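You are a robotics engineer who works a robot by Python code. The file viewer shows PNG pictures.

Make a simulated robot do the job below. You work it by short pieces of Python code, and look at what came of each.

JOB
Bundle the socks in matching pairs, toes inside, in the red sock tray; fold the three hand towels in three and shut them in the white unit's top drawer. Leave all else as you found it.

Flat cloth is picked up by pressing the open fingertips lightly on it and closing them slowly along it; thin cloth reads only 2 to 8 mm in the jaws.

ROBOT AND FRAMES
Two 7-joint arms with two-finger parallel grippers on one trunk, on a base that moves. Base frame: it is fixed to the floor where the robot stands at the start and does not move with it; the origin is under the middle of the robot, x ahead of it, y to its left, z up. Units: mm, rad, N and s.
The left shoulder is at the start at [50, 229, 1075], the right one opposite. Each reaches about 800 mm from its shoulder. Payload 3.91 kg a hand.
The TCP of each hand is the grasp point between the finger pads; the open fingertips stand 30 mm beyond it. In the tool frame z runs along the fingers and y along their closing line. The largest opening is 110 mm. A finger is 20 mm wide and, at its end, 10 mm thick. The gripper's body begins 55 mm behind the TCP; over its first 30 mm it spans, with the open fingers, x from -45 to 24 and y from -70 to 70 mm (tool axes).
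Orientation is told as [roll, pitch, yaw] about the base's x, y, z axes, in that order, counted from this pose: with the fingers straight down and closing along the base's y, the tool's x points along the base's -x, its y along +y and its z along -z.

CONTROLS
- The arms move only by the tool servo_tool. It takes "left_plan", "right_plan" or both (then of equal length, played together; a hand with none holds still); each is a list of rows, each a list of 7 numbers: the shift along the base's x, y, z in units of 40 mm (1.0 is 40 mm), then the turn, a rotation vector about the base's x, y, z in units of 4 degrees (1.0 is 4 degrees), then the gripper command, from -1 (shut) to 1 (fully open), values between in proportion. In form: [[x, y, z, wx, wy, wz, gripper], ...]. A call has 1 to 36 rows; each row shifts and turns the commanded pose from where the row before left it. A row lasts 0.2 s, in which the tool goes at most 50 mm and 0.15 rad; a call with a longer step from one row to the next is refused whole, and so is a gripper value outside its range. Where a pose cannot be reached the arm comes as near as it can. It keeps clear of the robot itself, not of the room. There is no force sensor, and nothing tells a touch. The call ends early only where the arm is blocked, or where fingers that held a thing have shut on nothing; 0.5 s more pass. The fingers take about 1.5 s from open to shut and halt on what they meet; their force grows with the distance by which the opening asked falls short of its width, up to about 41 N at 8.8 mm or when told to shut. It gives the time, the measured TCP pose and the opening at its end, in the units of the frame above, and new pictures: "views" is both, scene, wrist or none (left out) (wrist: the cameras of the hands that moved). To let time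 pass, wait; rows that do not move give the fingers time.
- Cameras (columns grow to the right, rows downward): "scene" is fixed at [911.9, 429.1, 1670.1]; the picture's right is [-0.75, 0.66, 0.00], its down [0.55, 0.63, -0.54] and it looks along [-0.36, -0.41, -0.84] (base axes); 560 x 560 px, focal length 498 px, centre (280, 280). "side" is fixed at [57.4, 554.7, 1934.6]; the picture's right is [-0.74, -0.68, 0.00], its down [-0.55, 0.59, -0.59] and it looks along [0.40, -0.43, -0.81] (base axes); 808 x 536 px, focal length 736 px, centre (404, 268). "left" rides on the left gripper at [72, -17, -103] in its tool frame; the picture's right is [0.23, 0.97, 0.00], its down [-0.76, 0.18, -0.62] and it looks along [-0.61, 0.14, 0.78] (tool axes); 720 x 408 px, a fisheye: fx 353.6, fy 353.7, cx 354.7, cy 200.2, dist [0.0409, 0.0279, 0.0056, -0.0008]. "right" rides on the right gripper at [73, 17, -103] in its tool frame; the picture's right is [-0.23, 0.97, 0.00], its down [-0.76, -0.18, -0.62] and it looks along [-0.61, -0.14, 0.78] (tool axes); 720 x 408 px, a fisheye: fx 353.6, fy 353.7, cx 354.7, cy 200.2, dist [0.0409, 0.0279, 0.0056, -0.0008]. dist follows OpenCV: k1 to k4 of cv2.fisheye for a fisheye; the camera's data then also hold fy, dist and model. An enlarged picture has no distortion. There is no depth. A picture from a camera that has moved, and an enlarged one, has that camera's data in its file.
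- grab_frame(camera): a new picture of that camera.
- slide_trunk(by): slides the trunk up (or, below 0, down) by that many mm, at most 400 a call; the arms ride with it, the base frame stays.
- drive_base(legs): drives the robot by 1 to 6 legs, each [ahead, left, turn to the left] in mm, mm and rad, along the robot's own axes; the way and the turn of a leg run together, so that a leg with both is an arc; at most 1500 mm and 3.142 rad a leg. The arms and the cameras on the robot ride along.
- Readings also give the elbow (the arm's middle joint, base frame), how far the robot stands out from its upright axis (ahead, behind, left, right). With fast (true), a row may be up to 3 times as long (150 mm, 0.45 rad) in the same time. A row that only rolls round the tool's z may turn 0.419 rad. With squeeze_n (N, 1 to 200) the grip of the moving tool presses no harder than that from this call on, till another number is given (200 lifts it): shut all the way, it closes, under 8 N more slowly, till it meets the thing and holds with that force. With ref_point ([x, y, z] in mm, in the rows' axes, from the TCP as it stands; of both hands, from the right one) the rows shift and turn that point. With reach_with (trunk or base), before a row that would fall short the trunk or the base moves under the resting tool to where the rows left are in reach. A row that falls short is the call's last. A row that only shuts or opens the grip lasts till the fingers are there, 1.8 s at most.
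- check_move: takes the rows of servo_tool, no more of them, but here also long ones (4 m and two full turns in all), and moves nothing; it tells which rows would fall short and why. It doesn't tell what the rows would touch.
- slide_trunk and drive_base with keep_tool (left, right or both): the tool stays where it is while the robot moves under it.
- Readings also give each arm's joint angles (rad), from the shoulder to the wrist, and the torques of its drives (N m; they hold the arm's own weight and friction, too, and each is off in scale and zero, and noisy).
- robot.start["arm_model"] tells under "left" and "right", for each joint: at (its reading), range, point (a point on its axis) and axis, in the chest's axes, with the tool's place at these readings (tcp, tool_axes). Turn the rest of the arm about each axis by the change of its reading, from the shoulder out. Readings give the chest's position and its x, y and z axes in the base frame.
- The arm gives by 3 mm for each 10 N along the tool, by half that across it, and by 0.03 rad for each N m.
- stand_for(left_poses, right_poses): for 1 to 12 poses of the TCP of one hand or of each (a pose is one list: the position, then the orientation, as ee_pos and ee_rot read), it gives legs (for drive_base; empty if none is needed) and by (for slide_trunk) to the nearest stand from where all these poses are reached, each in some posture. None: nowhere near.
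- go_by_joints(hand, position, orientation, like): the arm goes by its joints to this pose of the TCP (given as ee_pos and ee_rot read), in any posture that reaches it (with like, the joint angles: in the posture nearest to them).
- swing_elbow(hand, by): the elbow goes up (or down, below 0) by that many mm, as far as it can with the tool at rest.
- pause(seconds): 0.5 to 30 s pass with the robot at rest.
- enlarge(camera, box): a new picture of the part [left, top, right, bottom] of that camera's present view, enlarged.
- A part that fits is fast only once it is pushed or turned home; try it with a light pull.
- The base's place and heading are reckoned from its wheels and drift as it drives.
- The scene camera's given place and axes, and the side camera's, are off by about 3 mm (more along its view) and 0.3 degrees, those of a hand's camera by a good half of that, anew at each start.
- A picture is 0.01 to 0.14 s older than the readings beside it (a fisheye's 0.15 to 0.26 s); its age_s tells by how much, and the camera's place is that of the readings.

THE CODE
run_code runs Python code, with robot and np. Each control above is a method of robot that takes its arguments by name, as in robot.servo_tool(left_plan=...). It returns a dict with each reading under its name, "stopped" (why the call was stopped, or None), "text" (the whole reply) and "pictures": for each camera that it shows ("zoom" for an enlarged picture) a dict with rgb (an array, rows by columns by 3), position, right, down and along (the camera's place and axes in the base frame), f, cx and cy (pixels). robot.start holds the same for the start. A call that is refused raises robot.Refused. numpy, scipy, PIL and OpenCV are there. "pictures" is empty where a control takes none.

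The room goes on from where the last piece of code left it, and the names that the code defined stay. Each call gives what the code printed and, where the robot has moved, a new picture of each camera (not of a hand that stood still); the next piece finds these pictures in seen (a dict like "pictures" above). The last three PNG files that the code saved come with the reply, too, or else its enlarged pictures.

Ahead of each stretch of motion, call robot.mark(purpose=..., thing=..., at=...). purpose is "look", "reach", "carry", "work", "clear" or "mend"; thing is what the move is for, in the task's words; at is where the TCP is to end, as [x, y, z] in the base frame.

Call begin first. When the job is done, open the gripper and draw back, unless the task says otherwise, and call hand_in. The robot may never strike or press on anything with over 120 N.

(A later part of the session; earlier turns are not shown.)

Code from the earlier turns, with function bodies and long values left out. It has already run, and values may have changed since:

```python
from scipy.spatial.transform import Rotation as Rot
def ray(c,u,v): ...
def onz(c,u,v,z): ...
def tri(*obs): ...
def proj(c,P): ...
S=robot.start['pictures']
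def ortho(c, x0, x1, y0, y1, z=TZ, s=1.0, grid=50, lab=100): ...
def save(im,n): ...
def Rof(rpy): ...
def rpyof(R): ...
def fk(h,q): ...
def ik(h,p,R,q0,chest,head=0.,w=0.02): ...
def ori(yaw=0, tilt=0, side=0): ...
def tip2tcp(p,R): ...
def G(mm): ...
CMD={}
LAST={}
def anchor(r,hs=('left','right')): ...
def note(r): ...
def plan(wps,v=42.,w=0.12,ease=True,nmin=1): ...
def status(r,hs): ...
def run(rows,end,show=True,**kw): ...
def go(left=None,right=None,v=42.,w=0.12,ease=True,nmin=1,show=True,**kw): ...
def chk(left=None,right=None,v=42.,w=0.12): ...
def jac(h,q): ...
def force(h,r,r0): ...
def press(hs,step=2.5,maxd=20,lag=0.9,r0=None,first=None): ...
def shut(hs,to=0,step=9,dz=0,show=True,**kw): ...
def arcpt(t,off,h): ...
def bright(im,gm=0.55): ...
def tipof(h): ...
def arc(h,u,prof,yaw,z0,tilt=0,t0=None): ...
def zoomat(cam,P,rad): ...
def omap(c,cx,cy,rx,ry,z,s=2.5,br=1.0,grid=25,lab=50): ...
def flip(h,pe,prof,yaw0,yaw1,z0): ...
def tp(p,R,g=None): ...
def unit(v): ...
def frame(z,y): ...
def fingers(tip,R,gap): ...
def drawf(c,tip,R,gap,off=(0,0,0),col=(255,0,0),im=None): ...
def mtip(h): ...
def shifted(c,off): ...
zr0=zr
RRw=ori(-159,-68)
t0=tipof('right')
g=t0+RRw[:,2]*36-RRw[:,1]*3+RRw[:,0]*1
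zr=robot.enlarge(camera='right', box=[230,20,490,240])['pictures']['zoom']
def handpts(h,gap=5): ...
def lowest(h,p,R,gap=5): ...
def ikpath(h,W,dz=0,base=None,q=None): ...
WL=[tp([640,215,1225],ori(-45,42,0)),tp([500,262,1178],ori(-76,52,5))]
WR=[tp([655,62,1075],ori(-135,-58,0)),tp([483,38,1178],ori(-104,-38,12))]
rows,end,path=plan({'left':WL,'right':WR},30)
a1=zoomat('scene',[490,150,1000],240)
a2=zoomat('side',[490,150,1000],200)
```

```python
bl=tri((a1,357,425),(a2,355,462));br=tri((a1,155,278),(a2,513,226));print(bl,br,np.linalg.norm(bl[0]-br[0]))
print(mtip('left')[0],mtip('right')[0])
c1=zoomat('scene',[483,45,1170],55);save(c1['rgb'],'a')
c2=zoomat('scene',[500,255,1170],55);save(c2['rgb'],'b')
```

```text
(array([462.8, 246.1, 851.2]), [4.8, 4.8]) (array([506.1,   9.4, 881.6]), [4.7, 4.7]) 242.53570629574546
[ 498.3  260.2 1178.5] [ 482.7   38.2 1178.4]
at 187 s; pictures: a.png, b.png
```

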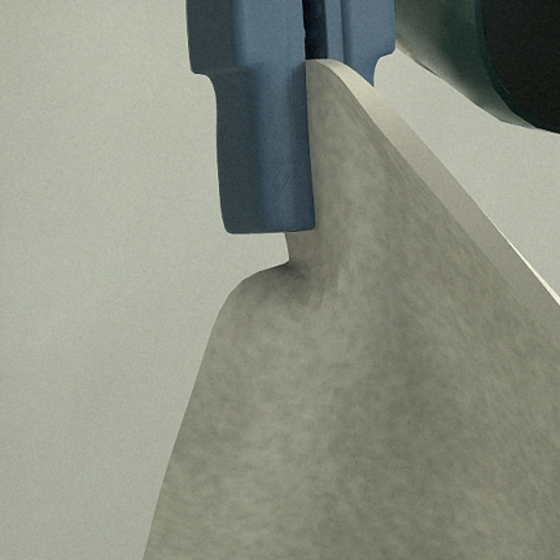

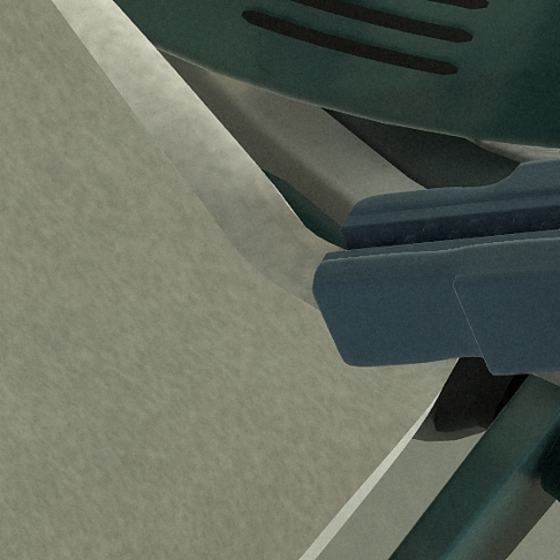

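```python
U=np.array([0.9973,-0.074,0]);V=np.array([0.074,0.9973,0])
ZL,ZR=802.,798.
def lane(o,a,b,h,z0): return np.array([o[0],o[1],z0+h])+U*a+V*b
O=(510,150)
for t_,s_ in [(42,30),(35,35),(30,35),(38,25)]:
    p,R,_=tp([600,264,ZL+16],ori(-100,t_,s_));print(t_,s_,lowest('left',p,R))
profL=[(8,342,-78,50,3),(50,312,-80,48,0),(110,254,-82,46,0),(180,184,-86,44,0),(243,116,-90,42,4)]
profR=[(6,321,-102,-34,10),(48,291,-100,-28,7),(106,235,-98,-22,4),(175,166,-96,-16,2),(236,98,-94,-12,4)]
sp=[112,113,113,114,114]
WL=[tp(lane(O,a,s,h,ZL),ori(y,t,sd)) for (a,h,y,t,sd),s in zip(profL,sp)]
WR=[tp(lane(O,a,-s-2,h,ZR),ori(y,t,sd)) for (a,h,y,t,sd),s in zip(profR,sp)]
c=chk(left=WL,right=WR,v=26)
robot.mark(purpose='work',thing='white towel',at=WL[-1][0].tolist())
if 'every row' in c['text']:
    r=go(left=WL,right=WR,v=26)
    a1=zoomat('scene',[630,150,820],230);a2=zoomat('side',[630,150,820],180)
    save(omap(a1,640,150,190,190,807,s=2),'a');save(omap(a2,640,150,190,190,807,s=2),'b')
```

```text
42 30 {'tip': 807, 'body': 831, 'cam': 819, 'wrist': 919}
35 35 {'tip': 806, 'body': 828, 'cam': 828, 'wrist': 925}
30 35 {'tip': 807, 'body': 832, 'cam': 839, 'wrist': 935}
38 25 {'tip': 808, 'body': 841, 'cam': 834, 'wrist': 937}
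17 rows: every row is in reach
left pos [757.2 265.5 940.4] err [-1.5 -0.2  0.2] rot err [-0.2  0.2  0.2] gap 5.2 q [1.57, 0.78, -1.54, 1.21, 2.2, -1.21, -1.17] elb [ 469.  513. 1074.] tq [15.65, 0.54, 5.8, -0.35, 0.41, 0.38, 0.03]
right pos [734.4  10.1 925.8] err [ 0.1 -0.7  0.5] rot err [ 0.1  0.1 -0.2] gap 2.8 q [1.64, 0.31, -1.57, 1.16, -1.43, 1.41, -0.7] elb [ 494. -228. 1095.] tq [16.76, 0.8, 6.26, -0.01, -0.03, -0.07, -0.23]
t 191.3 chest [161.0, 96.4, 1073.1] stopped None
at 192 s; pictures: scene, right, left, side, a.png, b.png
```

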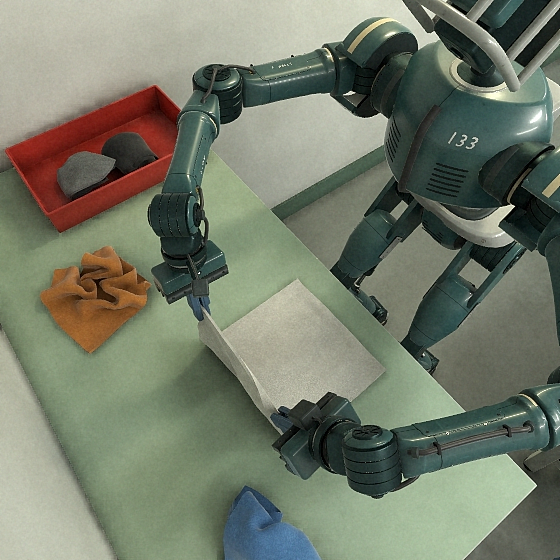

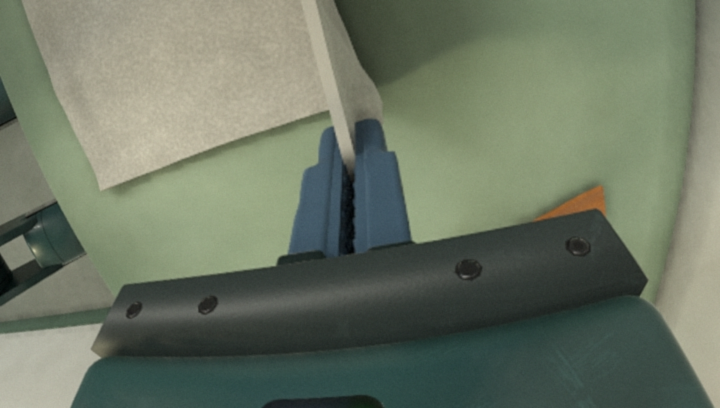

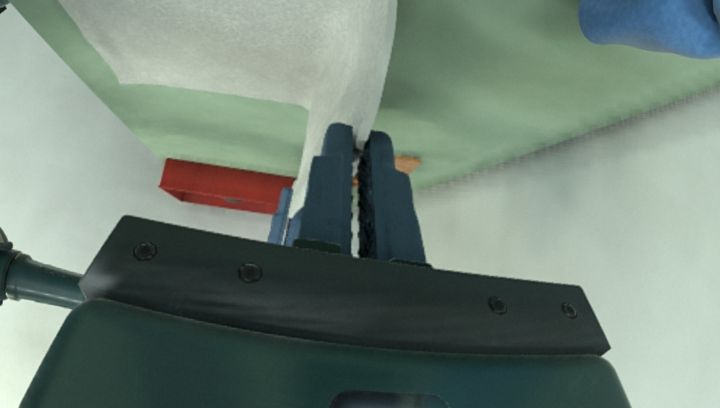

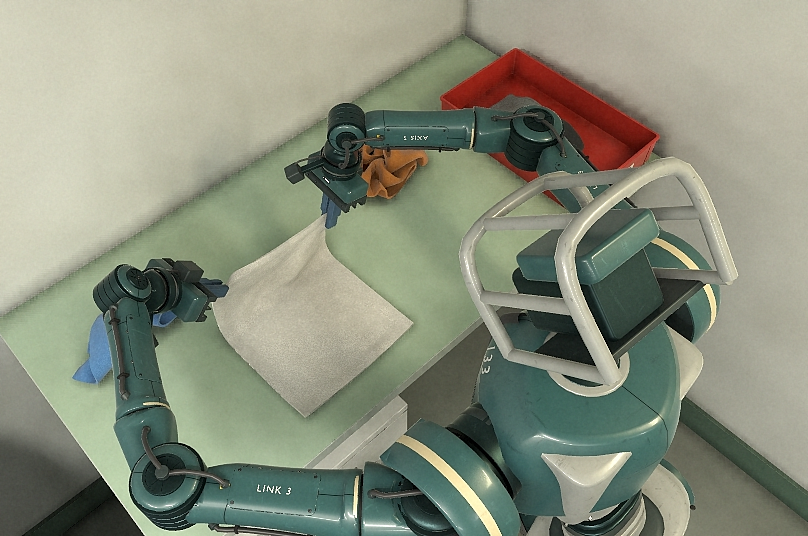

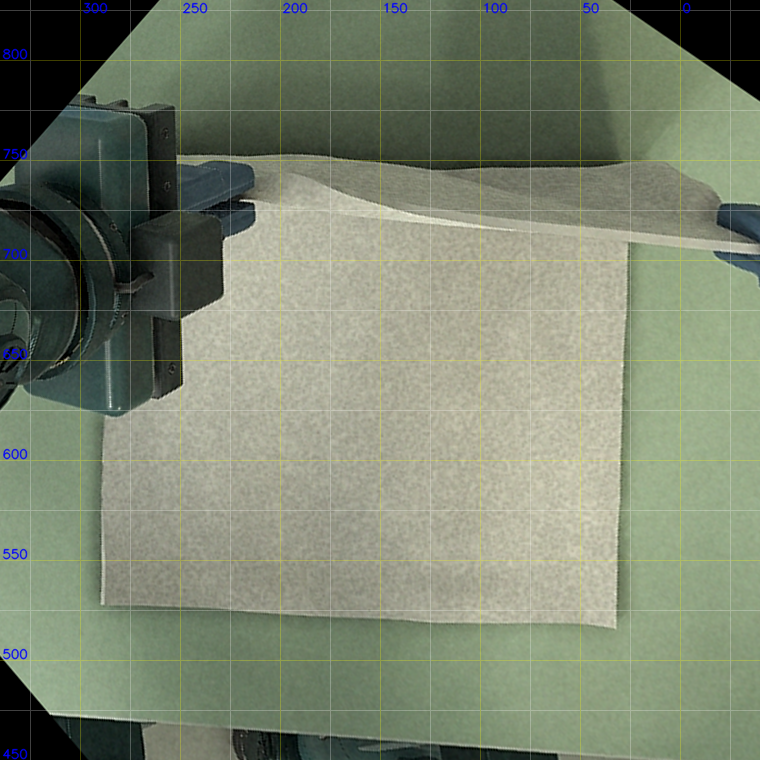

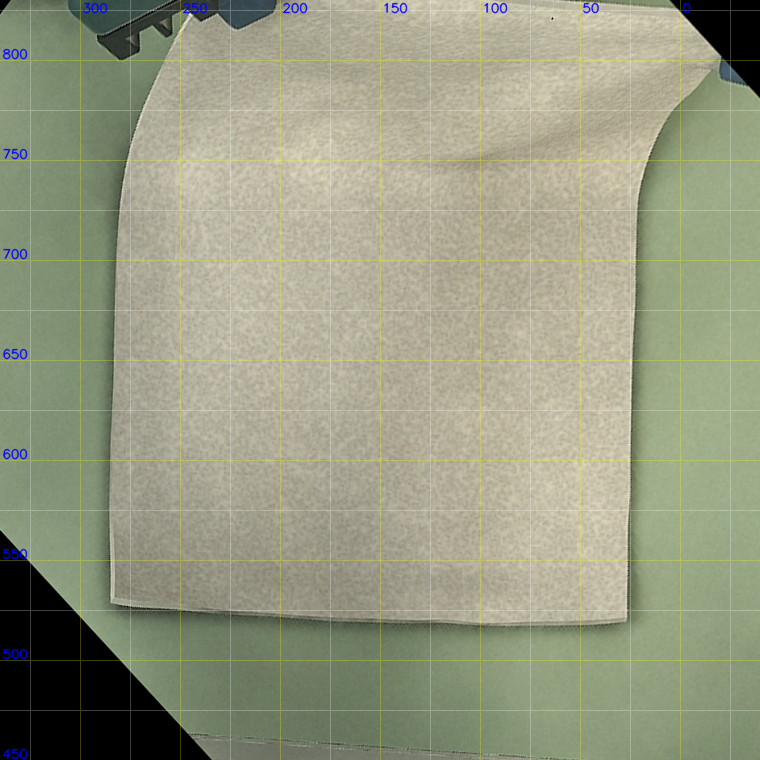

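```python
WL=[tp([738,250,ZL+101],ori(-96,40,10)),tp([703,256,ZL+76],ori(-103,37,18)),tp([677,260,ZL+45],ori(-109,35,26)),tp([663,262,ZL+17],ori(-114,33,32))]
WR=[tp([722,19,ZR+82],ori(-93,-10,10)),tp([700,23,ZR+60],ori(-92,-8,18)),tp([683,26,ZR+36],ori(-92,-6,26)),tp([674,27,ZR+16],ori(-92,-5,34))]
print(lowest('left',*WL[-1][:2]),lowest('right',*WR[-1][:2]))
c=chk(left=WL,right=WR,v=18)
robot.mark(purpose='work',thing='white towel',at=WL[-1][0].tolist())
if 'every row' in c['text']:
    r=go(left=WL,right=WR,v=18)
    a1=zoomat('scene',[650,150,820],190);a2=zoomat('side',[650,150,820],160)
    save(omap(a1,640,150,160,190,812,s=2),'a');save(a2['rgb'],'b')
```

```text
{'tip': 808, 'body': 835, 'cam': 838, 'wrist': 937} {'tip': 806, 'body': 841, 'cam': 919, 'wrist': 965}
10 rows: every row is in reach
left pos [652.7 280.2 840.8] err [-1.4 -0.9  0.5] rot err [-0.2  0.2 -0.1] gap 5.2 q [1.36, 1.17, -1.64, 1.87, 1.85, -0.65, -1.3] elb [ 375.  592. 1045.] tq [10.27, 2.01, 6.0, 0.16, 0.01, 0.47, 0.04]
right pos [656.8  25.8 840.6] err [-0.4  0.4  1.8] rot err [-0.  -0.2 -0. ] gap 2.8 q [1.6, 0.44, -1.85, 1.89, -2.26, 1.2, 0.09] elb [ 480. -266. 1077.] tq [13.5, 1.46, 5.69, 0.65, -0.49, 0.32, -0.14]
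t 194.0 chest [161.0, 96.3, 1075.1] stopped None
at 194 s; pictures: scene, right, left, side, a.png, b.png
```

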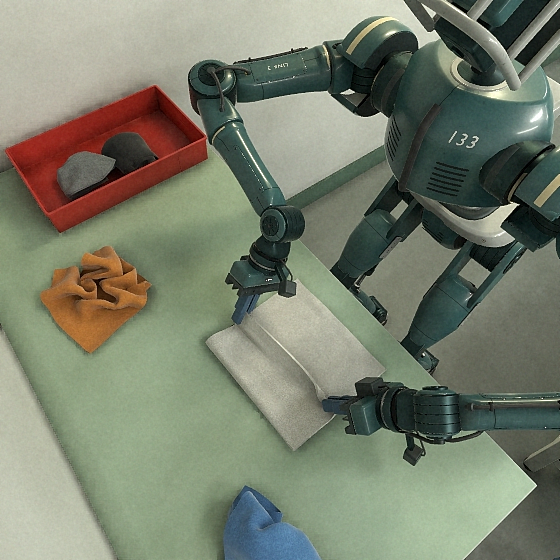

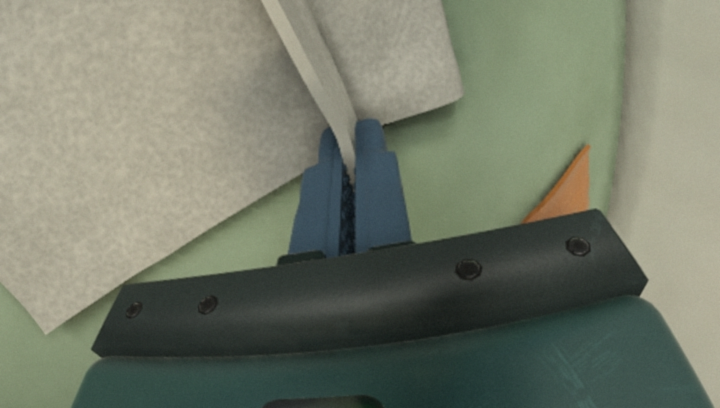

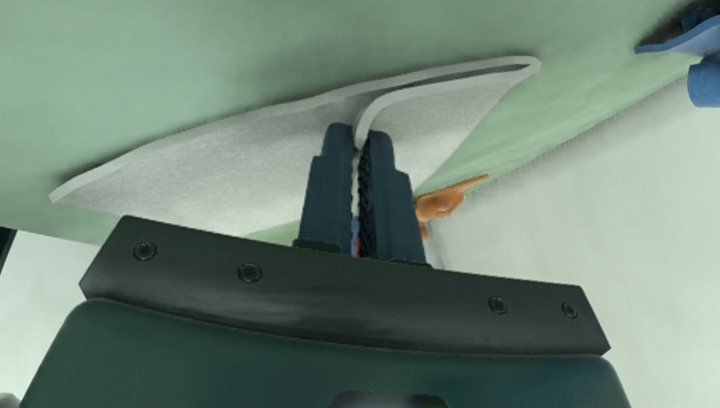

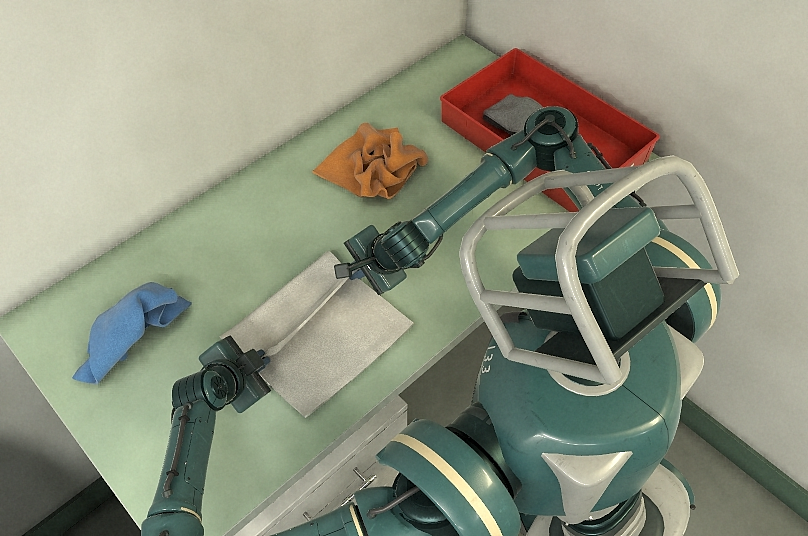

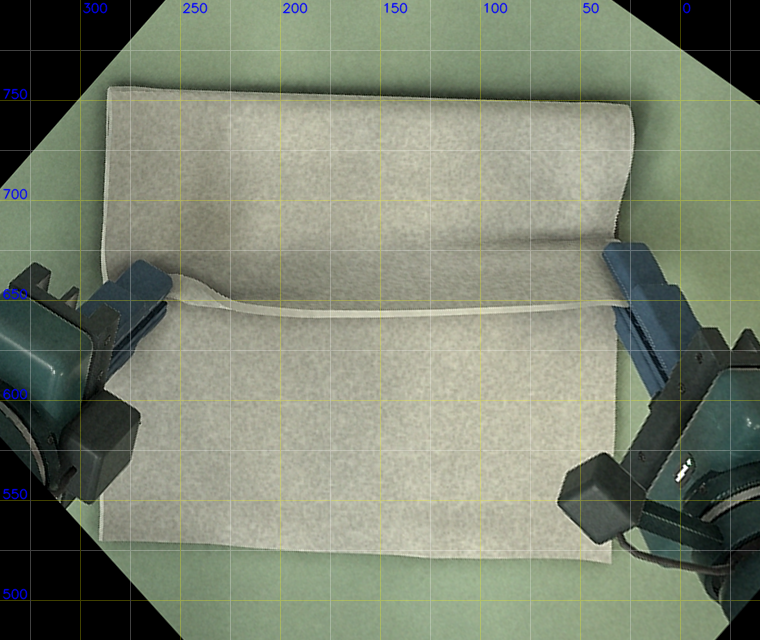

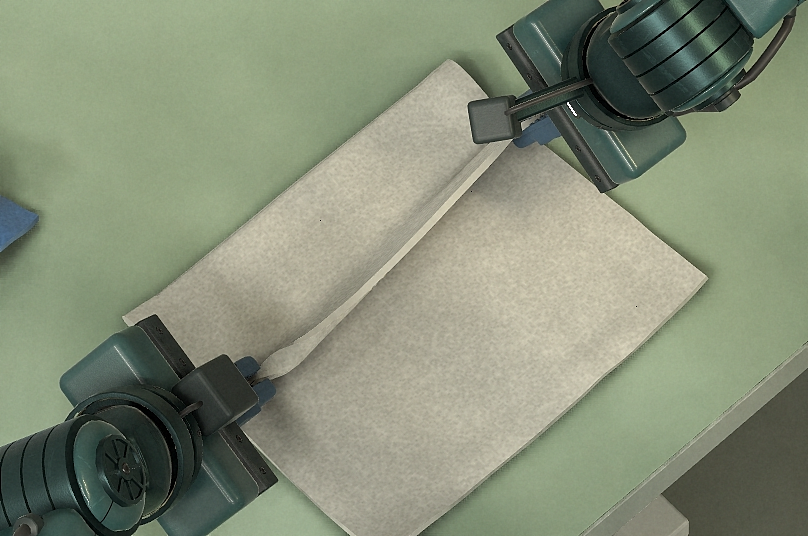

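```python
robot.mark(purpose='reach',thing='near edge of the white towel',at=[541,265,835])
RL=ori(-92,0,4);RR=ori(-92,-12,4)
gl=np.array([528+13,265,ZL+1.0]);gr=np.array([518+13,42,ZR+2.0])
WL=[tp([661,262,ZL+22],ori(-114,33,32),G(18)),tp([632,268,ZL+27],ori(-112,31,30),G(22)),tp([585,268,ZL+48],ori(-102,16,16),G(32)),tp(gl+[2,0,22],RL,G(32))]
WR=[tp([672,27,ZR+22],ori(-92,-5,34),G(18)),tp([632,25,ZR+27],ori(-92,-5,32),G(22)),tp([580,34,ZR+48],ori(-92,-9,17),G(32)),tp(gr+[2,0,22],RR,G(32))]
c=chk(left=WL,right=WR,v=[3,14,26,24])
if 'every row' in c['text']:
    r=go(left=WL,right=WR,v=[3,14,26,24])
    a1=zoomat('scene',[650,150,820],190)
    save(omap(a1,640,150,160,190,810,s=2),'a')
    zl=robot.enlarge(camera='left', box=[230,0,490,220])['pictures']['zoom'];save(drawf(zl,gl+[0,0,3],RL,32),'b')
    zr=robot.enlarge(camera='right', box=[220,0,480,220])['pictures']['zoom'];save(drawf(zr,gr+[0,0,3],RR,32),'c')
```

```text
13 rows: every row is in reach
left pos [539.4 264.9 855. ] err [-1.5 -0.2  0.1] rot err [-0.1 -0.3 -0. ] gap 32.0 q [1.66, 0.94, -1.78, 2.21, 1.46, -1.41, -0.26] elb [ 436.  549. 1088.] tq [10.61, -0.35, 5.15, -0.26, -0.01, 0.06, -0.04]
right pos [530.4  36.  851.9] err [-0.3  0.1  0.6] rot err [ 0.1 -0.  -0.1] gap 32.2 q [1.6, 0.55, -1.73, 2.07, -1.68, 1.22, -0.05] elb [ 464. -297. 1079.] tq [12.03, 1.77, 6.91, 0.6, -0.09, -0.21, -0.11]
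t 197.1 chest [161.0, 96.4, 1074.6] stopped None
at 197 s; pictures: scene, right, left, side, a.png, b.png, c.png
```

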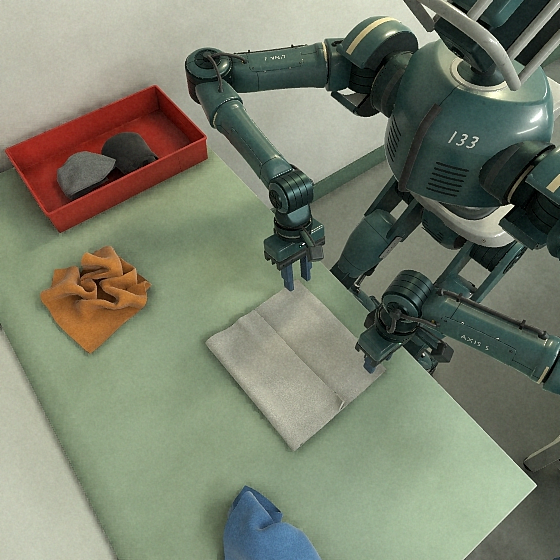

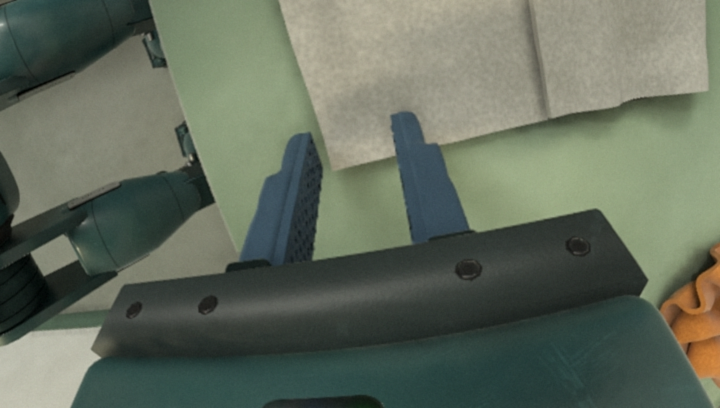

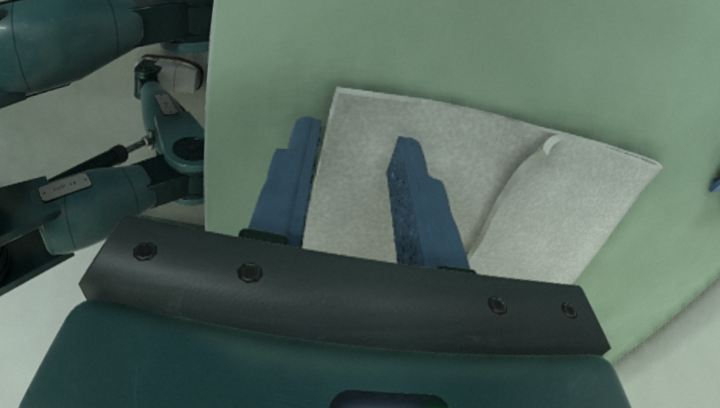

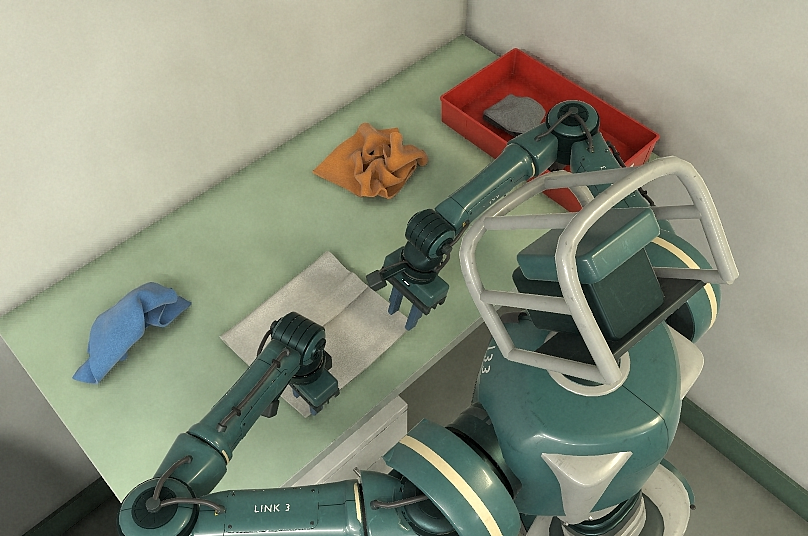

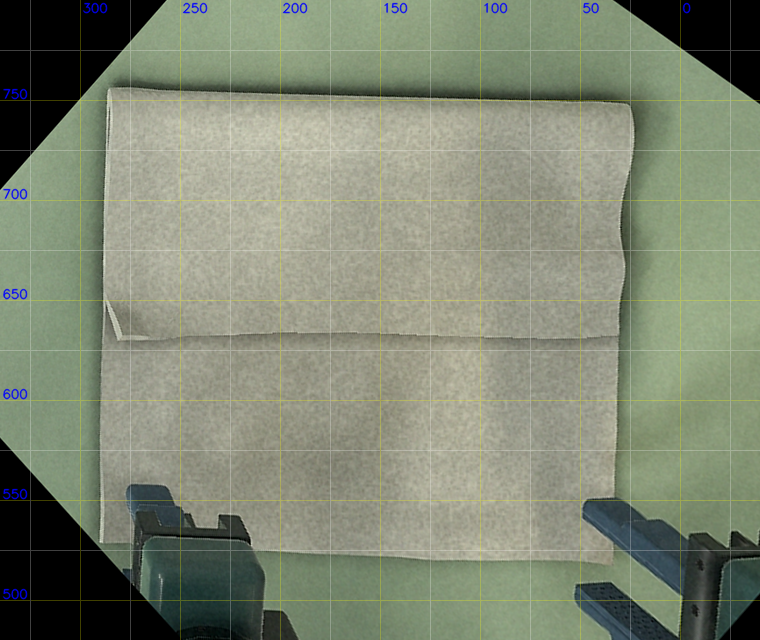

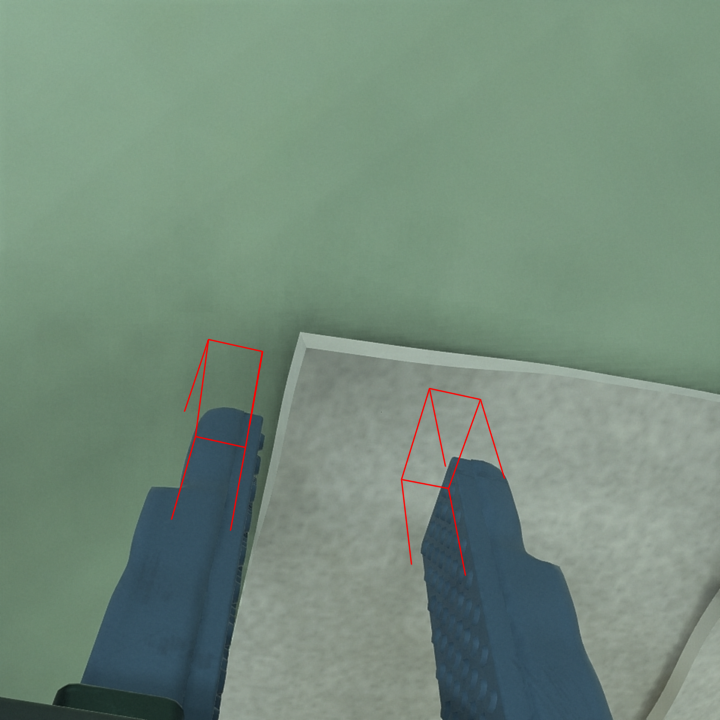

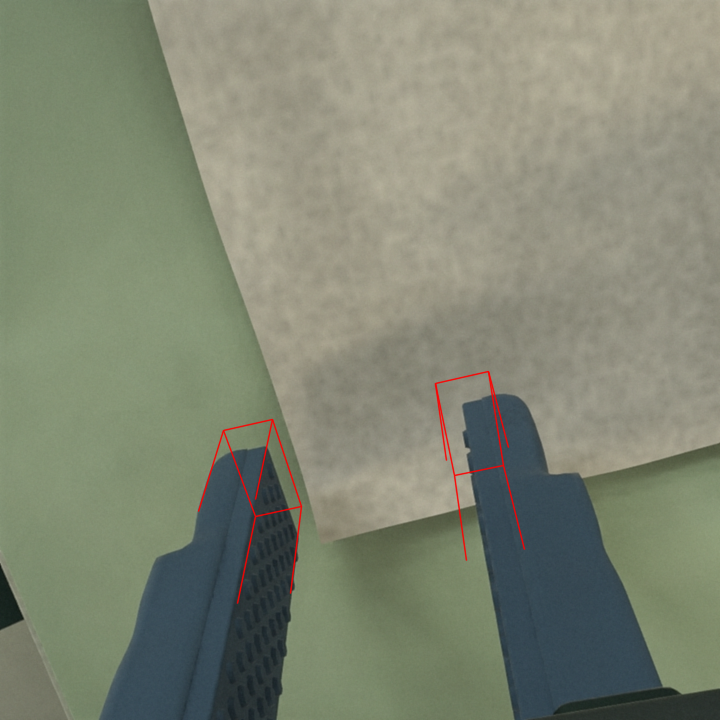

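```python
gl=np.array([542,265,ZL+0.0]);gr=np.array([531,43,ZR-0.5])
r=go(left=[tp(gl,RL)],right=[tp(gr,RR)],v=10)
a=CMD['left'][0];b=CMD['right'][0]
r=go(left=[(a+U*12,None,G(0)),(None,None,G(0))],right=[(b+U*12,None,G(0)),(None,None,G(0))],v=2.6,ease=False)
```

```text
left pos [538.6 264.1 832.7] err [-1.3 -1.   0.8] rot err [-0.2 -0.4 -0.1] gap 32.0 q [1.61, 0.93, -1.81, 2.21, 1.39, -1.37, -0.26] elb [ 437.  548. 1077.] tq [9.7, -0.42, 4.55, -0.14, -0.06, 0.0, 0.05]
right pos [529.3  36.6 830.3] err [ 0.6 -0.3  3.5] rot err [ 0.2 -0.1 -0.1] gap 32.2 q [1.55, 0.55, -1.76, 2.06, -1.74, 1.19, -0.04] elb [ 464. -295. 1066.] tq [9.97, 1.6, 4.04, 0.82, -0.1, -0.01, -0.08]
t 198.4 chest [160.8, 96.3, 1074.7] stopped None
left pos [550.7 263.3 834. ] err [-1.2 -0.9  2.1] rot err [-0.  -0.  -0.1] gap 2.8 q [1.61, 0.91, -1.8, 2.16, 1.41, -1.38, -0.29] elb [ 442.  543. 1077.] tq [10.27, 0.05, 4.72, -0.31, -0.18, 0.05, -0.01]
right pos [539.8  35.8 830.6] err [-0.9 -0.2  3.8] rot err [-0.2 -0.4 -0.1] gap 6.2 q [1.55, 0.54, -1.75, 2.03, -1.73, 1.19, -0.07] elb [ 466. -293. 1066.] tq [10.4, 1.87, 4.22, 0.14, -0.3, 0.14, -0.05]
t 204.6 chest [160.5, 96.4, 1074.6] stopped None
at 205 s; pictures: scene, right, left, side
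```

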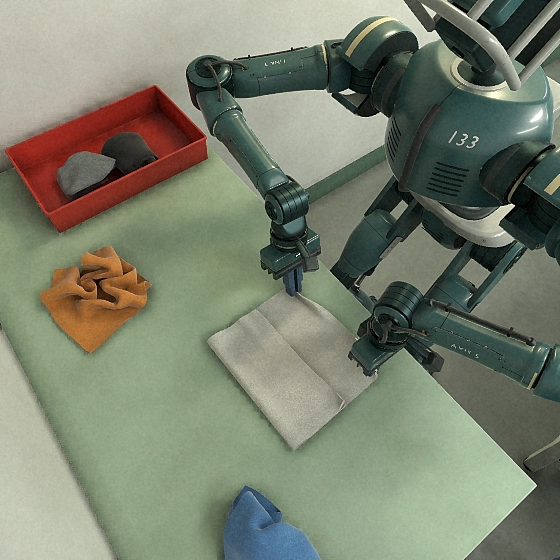

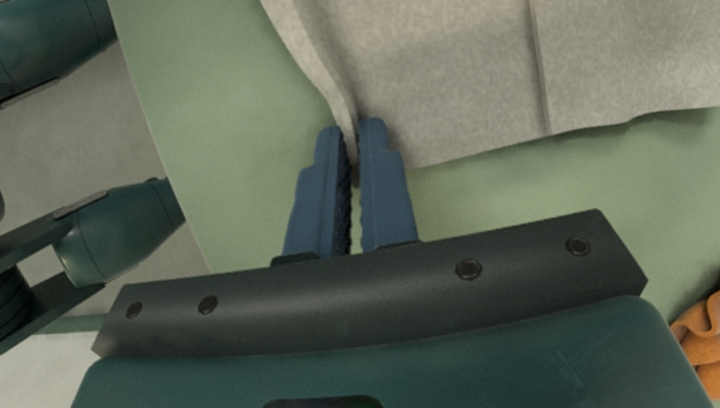

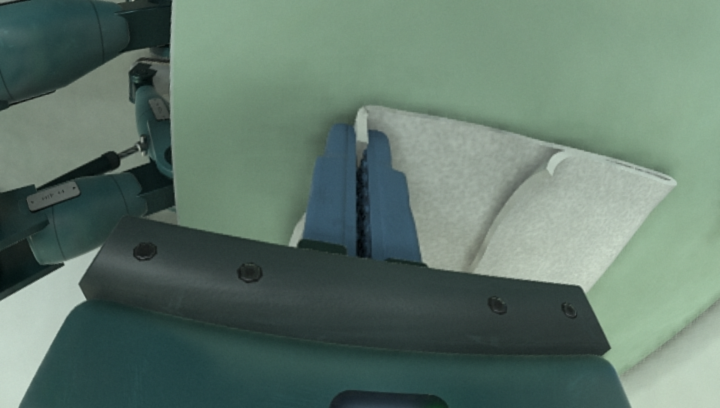

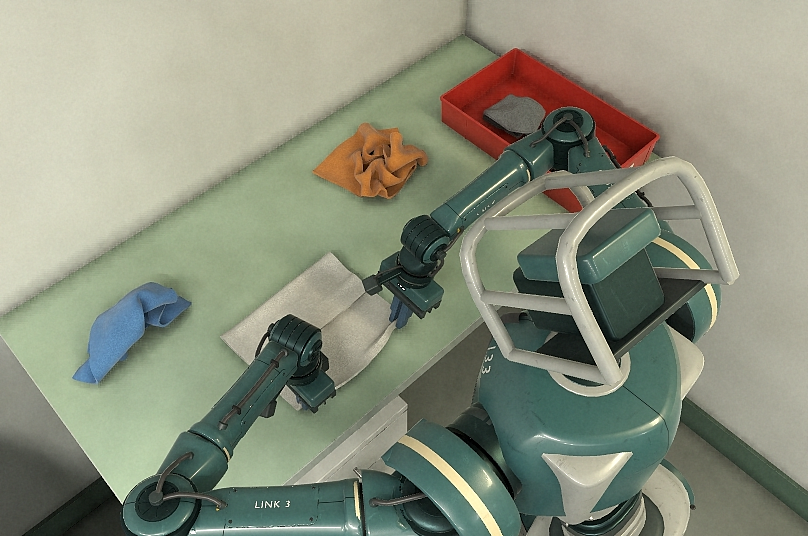

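```python
def foldarc(h,pe,z0,hmax,hend,yaw,tilt0,tilt1,side0,side1):
    t0=tipof(h);o=[]
    for f,k in [(.06,.48),(.25,.88),(.52,1.),(.8,.8),(1,None)]:
        hh=hend if k is None else hmax*k
        o.append(tp(np.r_[t0[:2]+(np.array(pe)-t0[:2])*f,z0+hh],ori(yaw,tilt0+(tilt1-tilt0)*f,side0+(side1-side0)*f)))
    return o
WL=foldarc('left',(700,261),ZL,71,18,-92,0,0,4,-18)
WR=foldarc('right',(705,38),ZR,78,19,-92,-12,-16,4,-12)
c=chk(left=WL,right=WR,v=20)
robot.mark(purpose='work',thing='white towel',at=WL[-1][0].tolist())
if 'every row' in c['text']:
    r=go(left=WL,right=WR,v=20)
    a1=zoomat('scene',[690,150,820],190);a2=zoomat('side',[690,150,820],160)
    save(omap(a1,670,150,120,190,814,s=2),'a');save(a2['rgb'],'b')
```

```text
14 rows: every row is in reach
left pos [708.1 259.3 849. ] err [-1.2 -1.4  0.5] rot err [-0.3 -0.2 -0. ] gap 2.6 q [1.57, 0.45, -1.74, 1.05, 1.84, -1.68, -0.96] elb [ 518.  423. 1071.] tq [17.06, 0.48, 4.84, -0.69, 0.18, -0.25, 0.0]
right pos [711.2  29.4 845.3] err [ 0.2 -0.3  0.1] rot err [-0.1 -0.2  0.2] gap 4.0 q [1.5, 0.2, -1.6, 0.93, -1.25, 1.48, -0.93] elb [ 502. -194. 1050.] tq [16.81, 1.76, 5.1, 1.02, 0.21, 0.05, -0.02]
t 207.8 chest [161.3, 96.2, 1073.3] stopped None
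at 208 s; pictures: scene, right, left, side, a.png, b.png
```

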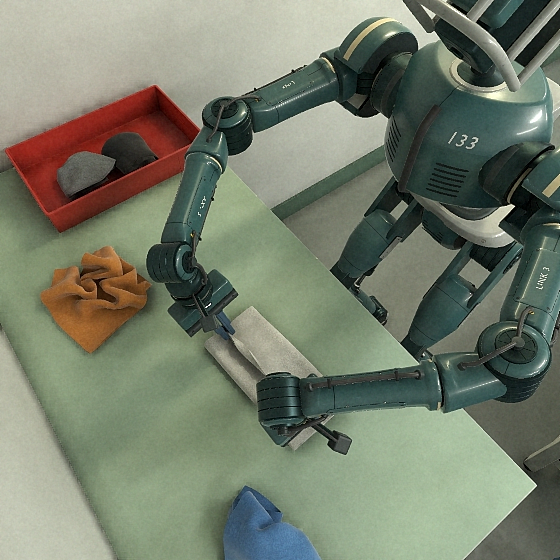

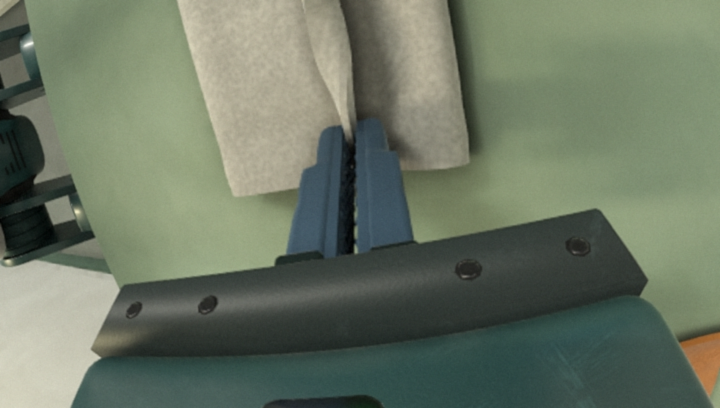

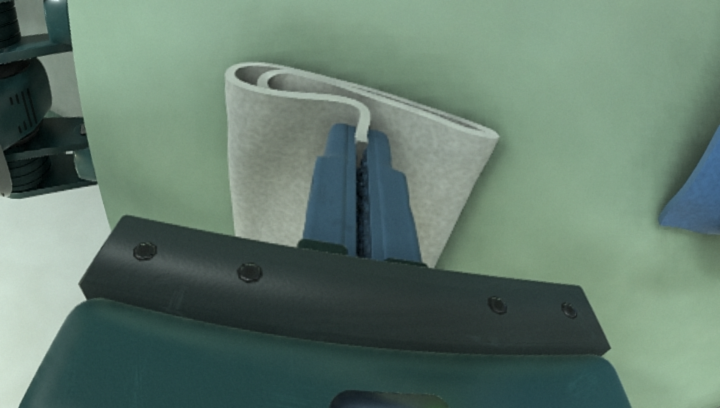

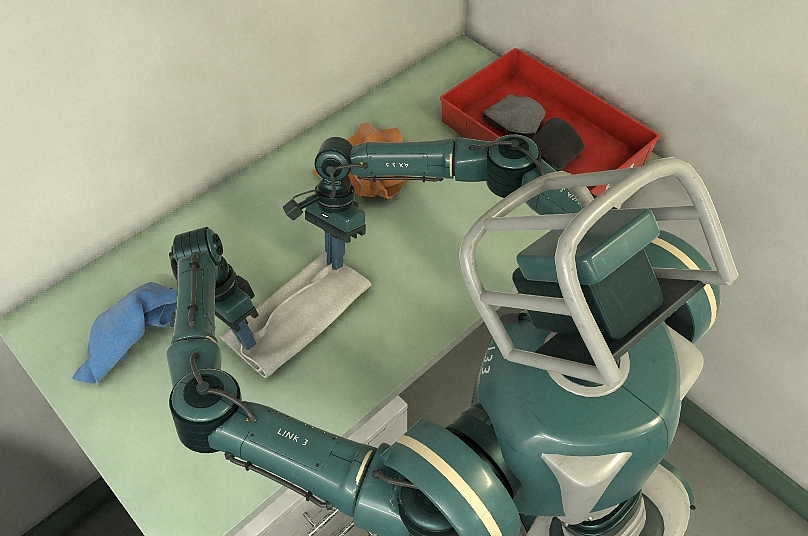

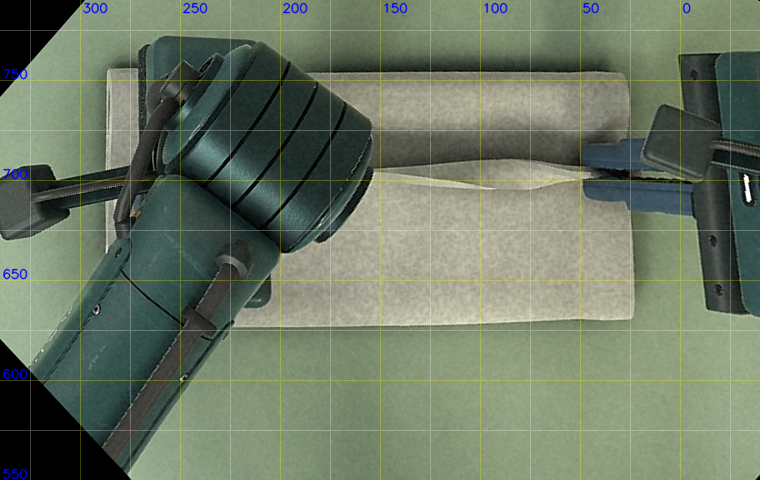

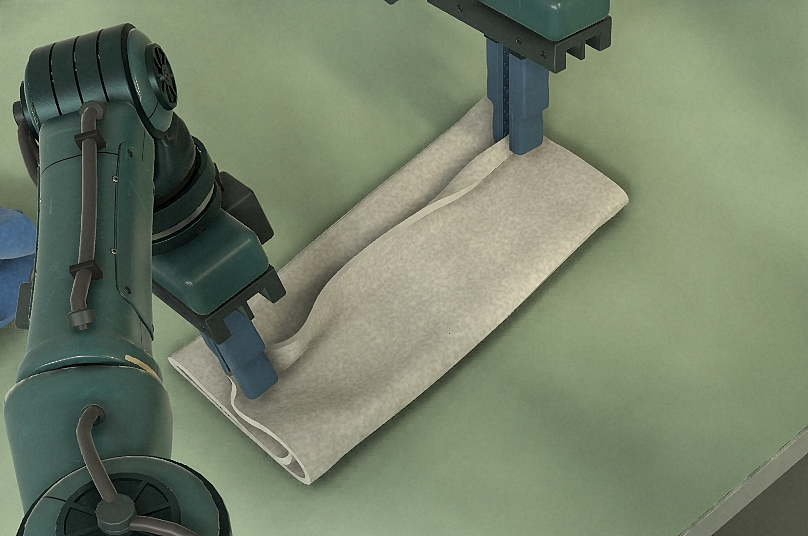

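```python
robot.mark(purpose='clear',thing='white towel',at=[650,290,960])
WL=[tp([706,261,ZL+20],ori(-92,0,-18),G(18)),tp([738,260,ZL+21],ori(-92,0,-12),G(20)),tp([742,264,ZL+60],ori(-92,0,-4),G(30)),tp([660,300,ZL+140],ori(-80,5,0),G(40))]
WR=[tp([711,38,ZR+20],ori(-92,-16,-12),G(18)),tp([742,37,ZR+21],ori(-92,-16,-5),G(20)),tp([745,34,ZR+60],ori(-92,-14,2),G(30)),tp([660,20,ZR+150],ori(-100,-10,5),G(30))]
c=chk(left=WL,right=WR,v=[3,12,24,32])
if 'every row' in c['text']:
    r=go(left=WL,right=WR,v=[3,12,24,32])
    a2=zoomat('side',[690,150,820],140);save(a2['rgb'],'b')
    a1=zoomat('scene',[690,150,820],190);save(omap(a1,690,150,100,170,816,s=2),'c')
    lg=robot.enlarge(camera='scene', box=[310,170,540,400])['pictures']['zoom'];save(bright(lg['rgb'],.7),'a')
```

```text
12 rows: every row is in reach
left pos [658.2 301.4 972.5] err [-1.3 -1.2  0.6] rot err [-0.2 -0.3  0.2] gap 40.4 q [1.84, 0.86, -1.67, 1.67, 1.8, -1.58, -0.53] elb [ 446.  532. 1131.] tq [12.86, -1.8, 5.85, -1.73, 0.13, 0.01, -0.04]
right pos [656.2  14.7 978.1] err [-0.3 -0.6  0.7] rot err [-0.1 -0.2  0.2] gap 29.6 q [1.8, 0.45, -1.61, 1.57, -1.39, 1.45, -0.33] elb [ 472. -267. 1141.] tq [15.06, 0.84, 6.88, -1.07, -0.01, -0.01, -0.16]
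t 211.2 chest [161.1, 96.2, 1074.5] stopped None
at 211 s; pictures: scene, right, left, side, b.png, c.png, a.png
```

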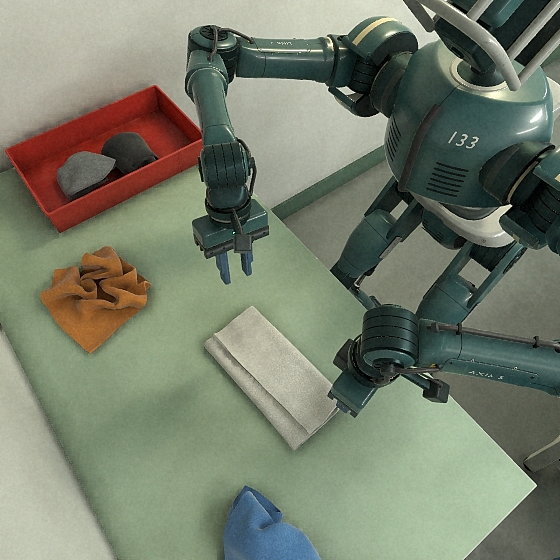

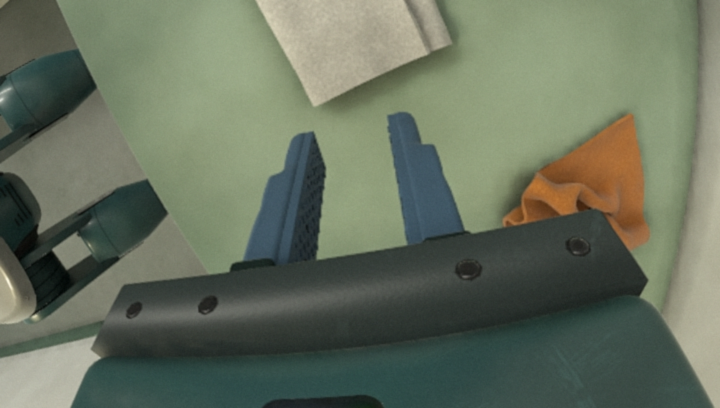

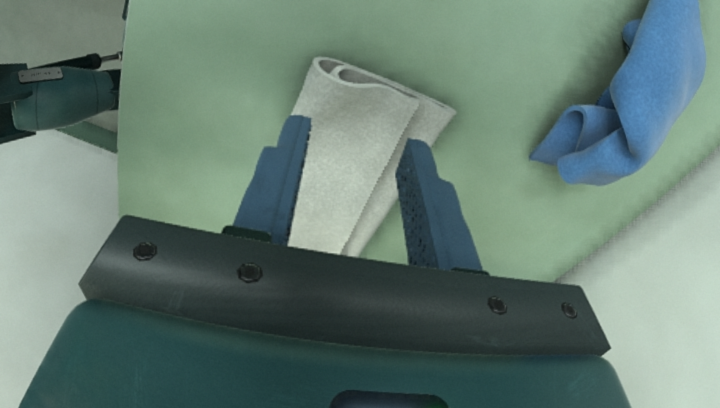

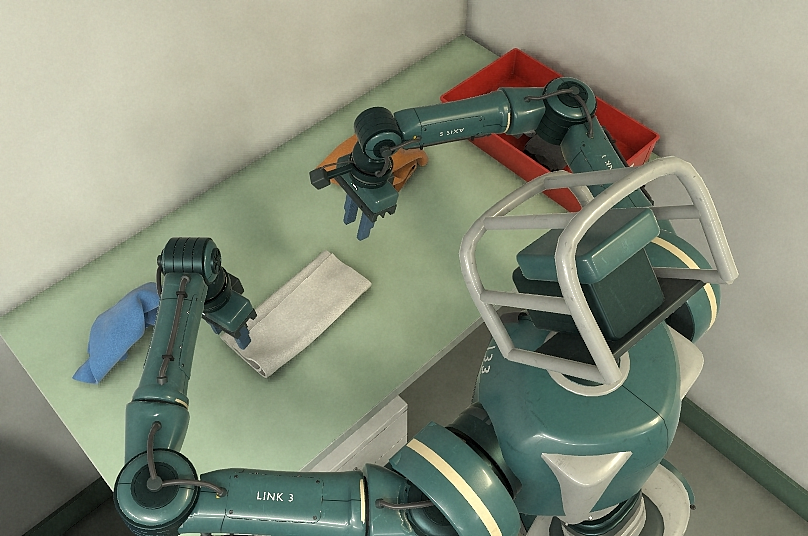

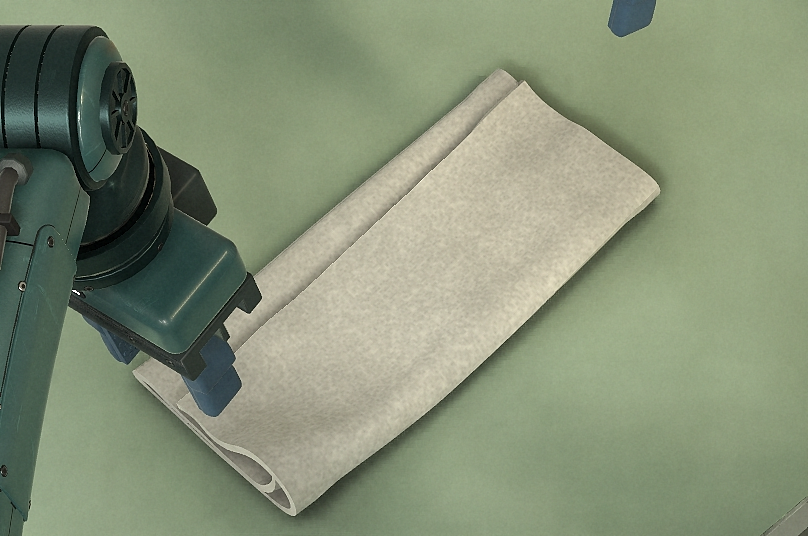

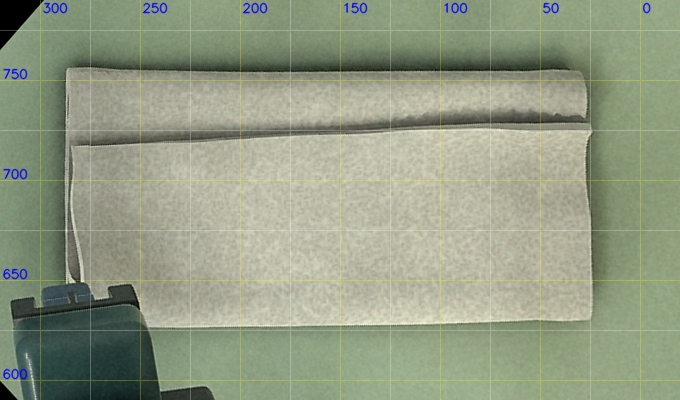

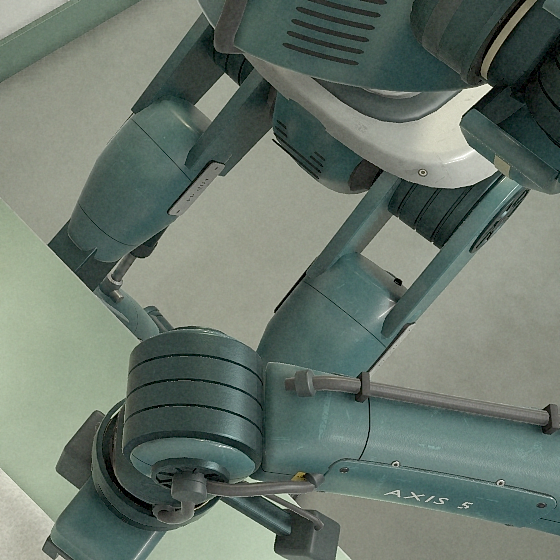

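```python
def mirror(c,base):
    o=np.array([base[0],base[1],0]);n=np.array([-np.sin(base[2]),np.cos(base[2]),0]);M=np.eye(3)-2*np.outer(n,n)
    d=dict(c);d['position']=o+M@(np.array(c['position'])-o)
    for k in('right','down','along'): d[k]=M@np.array(c[k])
    return d
def tobody(p,base):
    Rb=Rot.from_euler('z',base[2]).as_matrix();return Rb.T@(p-np.array([base[0],base[1],0]))
bs=(161,96,-0.056)
for nm,l,r_ in [('seam outer',(385,345),(132,120)),('seam inner',(305,280),(195,178)),('fork outer',(415,322),(133,105))]:
    p,e=tri((lg,*l),(mirror(lg,bs),*r_));print(nm,tobody(p,bs),e)
b0=(0,0,0)
for nm,l,r_ in [('knee front',(396,312),(326,240)),('knee out',(420,325),(325,238)),('toe',(410,348),(362,301))]:
    p,e=tri((S['scene'],*l),(mirror(S['scene'],b0),*r_));print(nm,p,e)
print('hip disc',[tobody(onz(lg,497,222,z),bs) for z in(700,750,800,850)])
print('wall foot',onz(S['side'],578,322,0),onz(S['side'],630,368,0),onz(seen['side'],770,487,0),onz(seen['side'],700,425,0),onz(S['scene'],285,218,0),onz(S['scene'],380,163,0))
print('wall corner',onz(S['side'],466,33,803))
hz=robot.enlarge(camera='side', box=[290,380,430,500])['pictures']['zoom'];save(hz['rgb'],'a')
```

```text
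seam outer [ -8.3 187.7 587.8] [0.2, 0.2]
seam inner [ -5.   83.4 587. ] [1.7, 1.7]
fork outer [-21.2 193.9 612.9] [11.4, 11.4]
knee front [240.7 145.6 509.4] [11.8, 11.8]
knee out [178.9 198.1 422. ] [5.7, 5.7]
toe [ -34.6  136.5 -131.5] [6.0, 6.0]
hip disc [array([-123.9,  183.7,  700. ]), array([-79.9, 193.5, 750. ]), array([-35.8, 203.4, 800. ]), array([  8.3, 213.2, 850. ])]
wall foot [ 480.4 -697.6    0. ] [ 275.1 -669.     0. ] [-195.3 -615.     0. ] [  31.7 -647.4    0. ] [ -23.3 -604.8    0. ] [-580.5 -560.5    0. ]
wall corner [ 994.5 -689.5  803. ]
at 211 s; pictures: a.png
```

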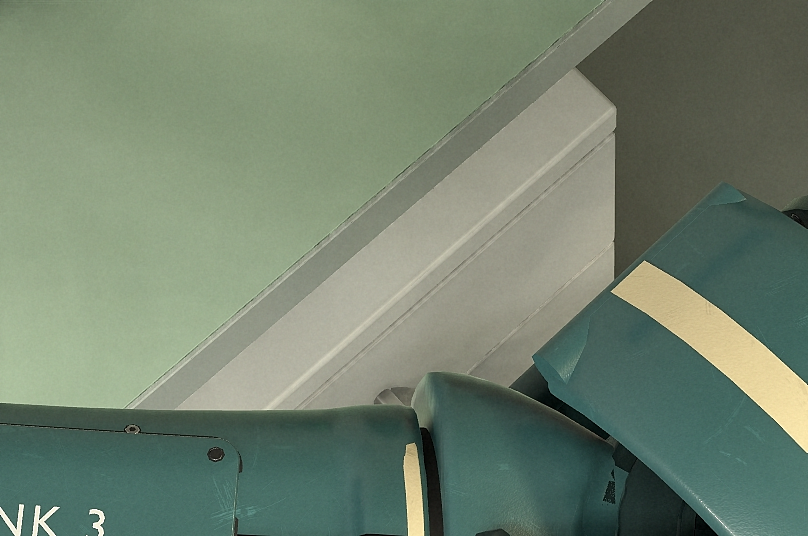

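```python
hl=robot.enlarge(camera='left', box=[0,10,170,190])['pictures']['zoom'];save(bright(hl['rgb'],.7),'a')
hr=robot.enlarge(camera='right', box=[0,20,240,340])['pictures']['zoom'];save(bright(hr['rgb'],.7),'b')
import os
print(sorted(os.listdir('.'))[:40])
```

```text
['.link', '.mark', '.new', '.shown', 'a.png', 'b.png', 'c.png', 'now.json', 'o_scene.png', 'o_side.png', 'pics', 'printed.txt']
at 211 s; pictures: a.png, b.png
```

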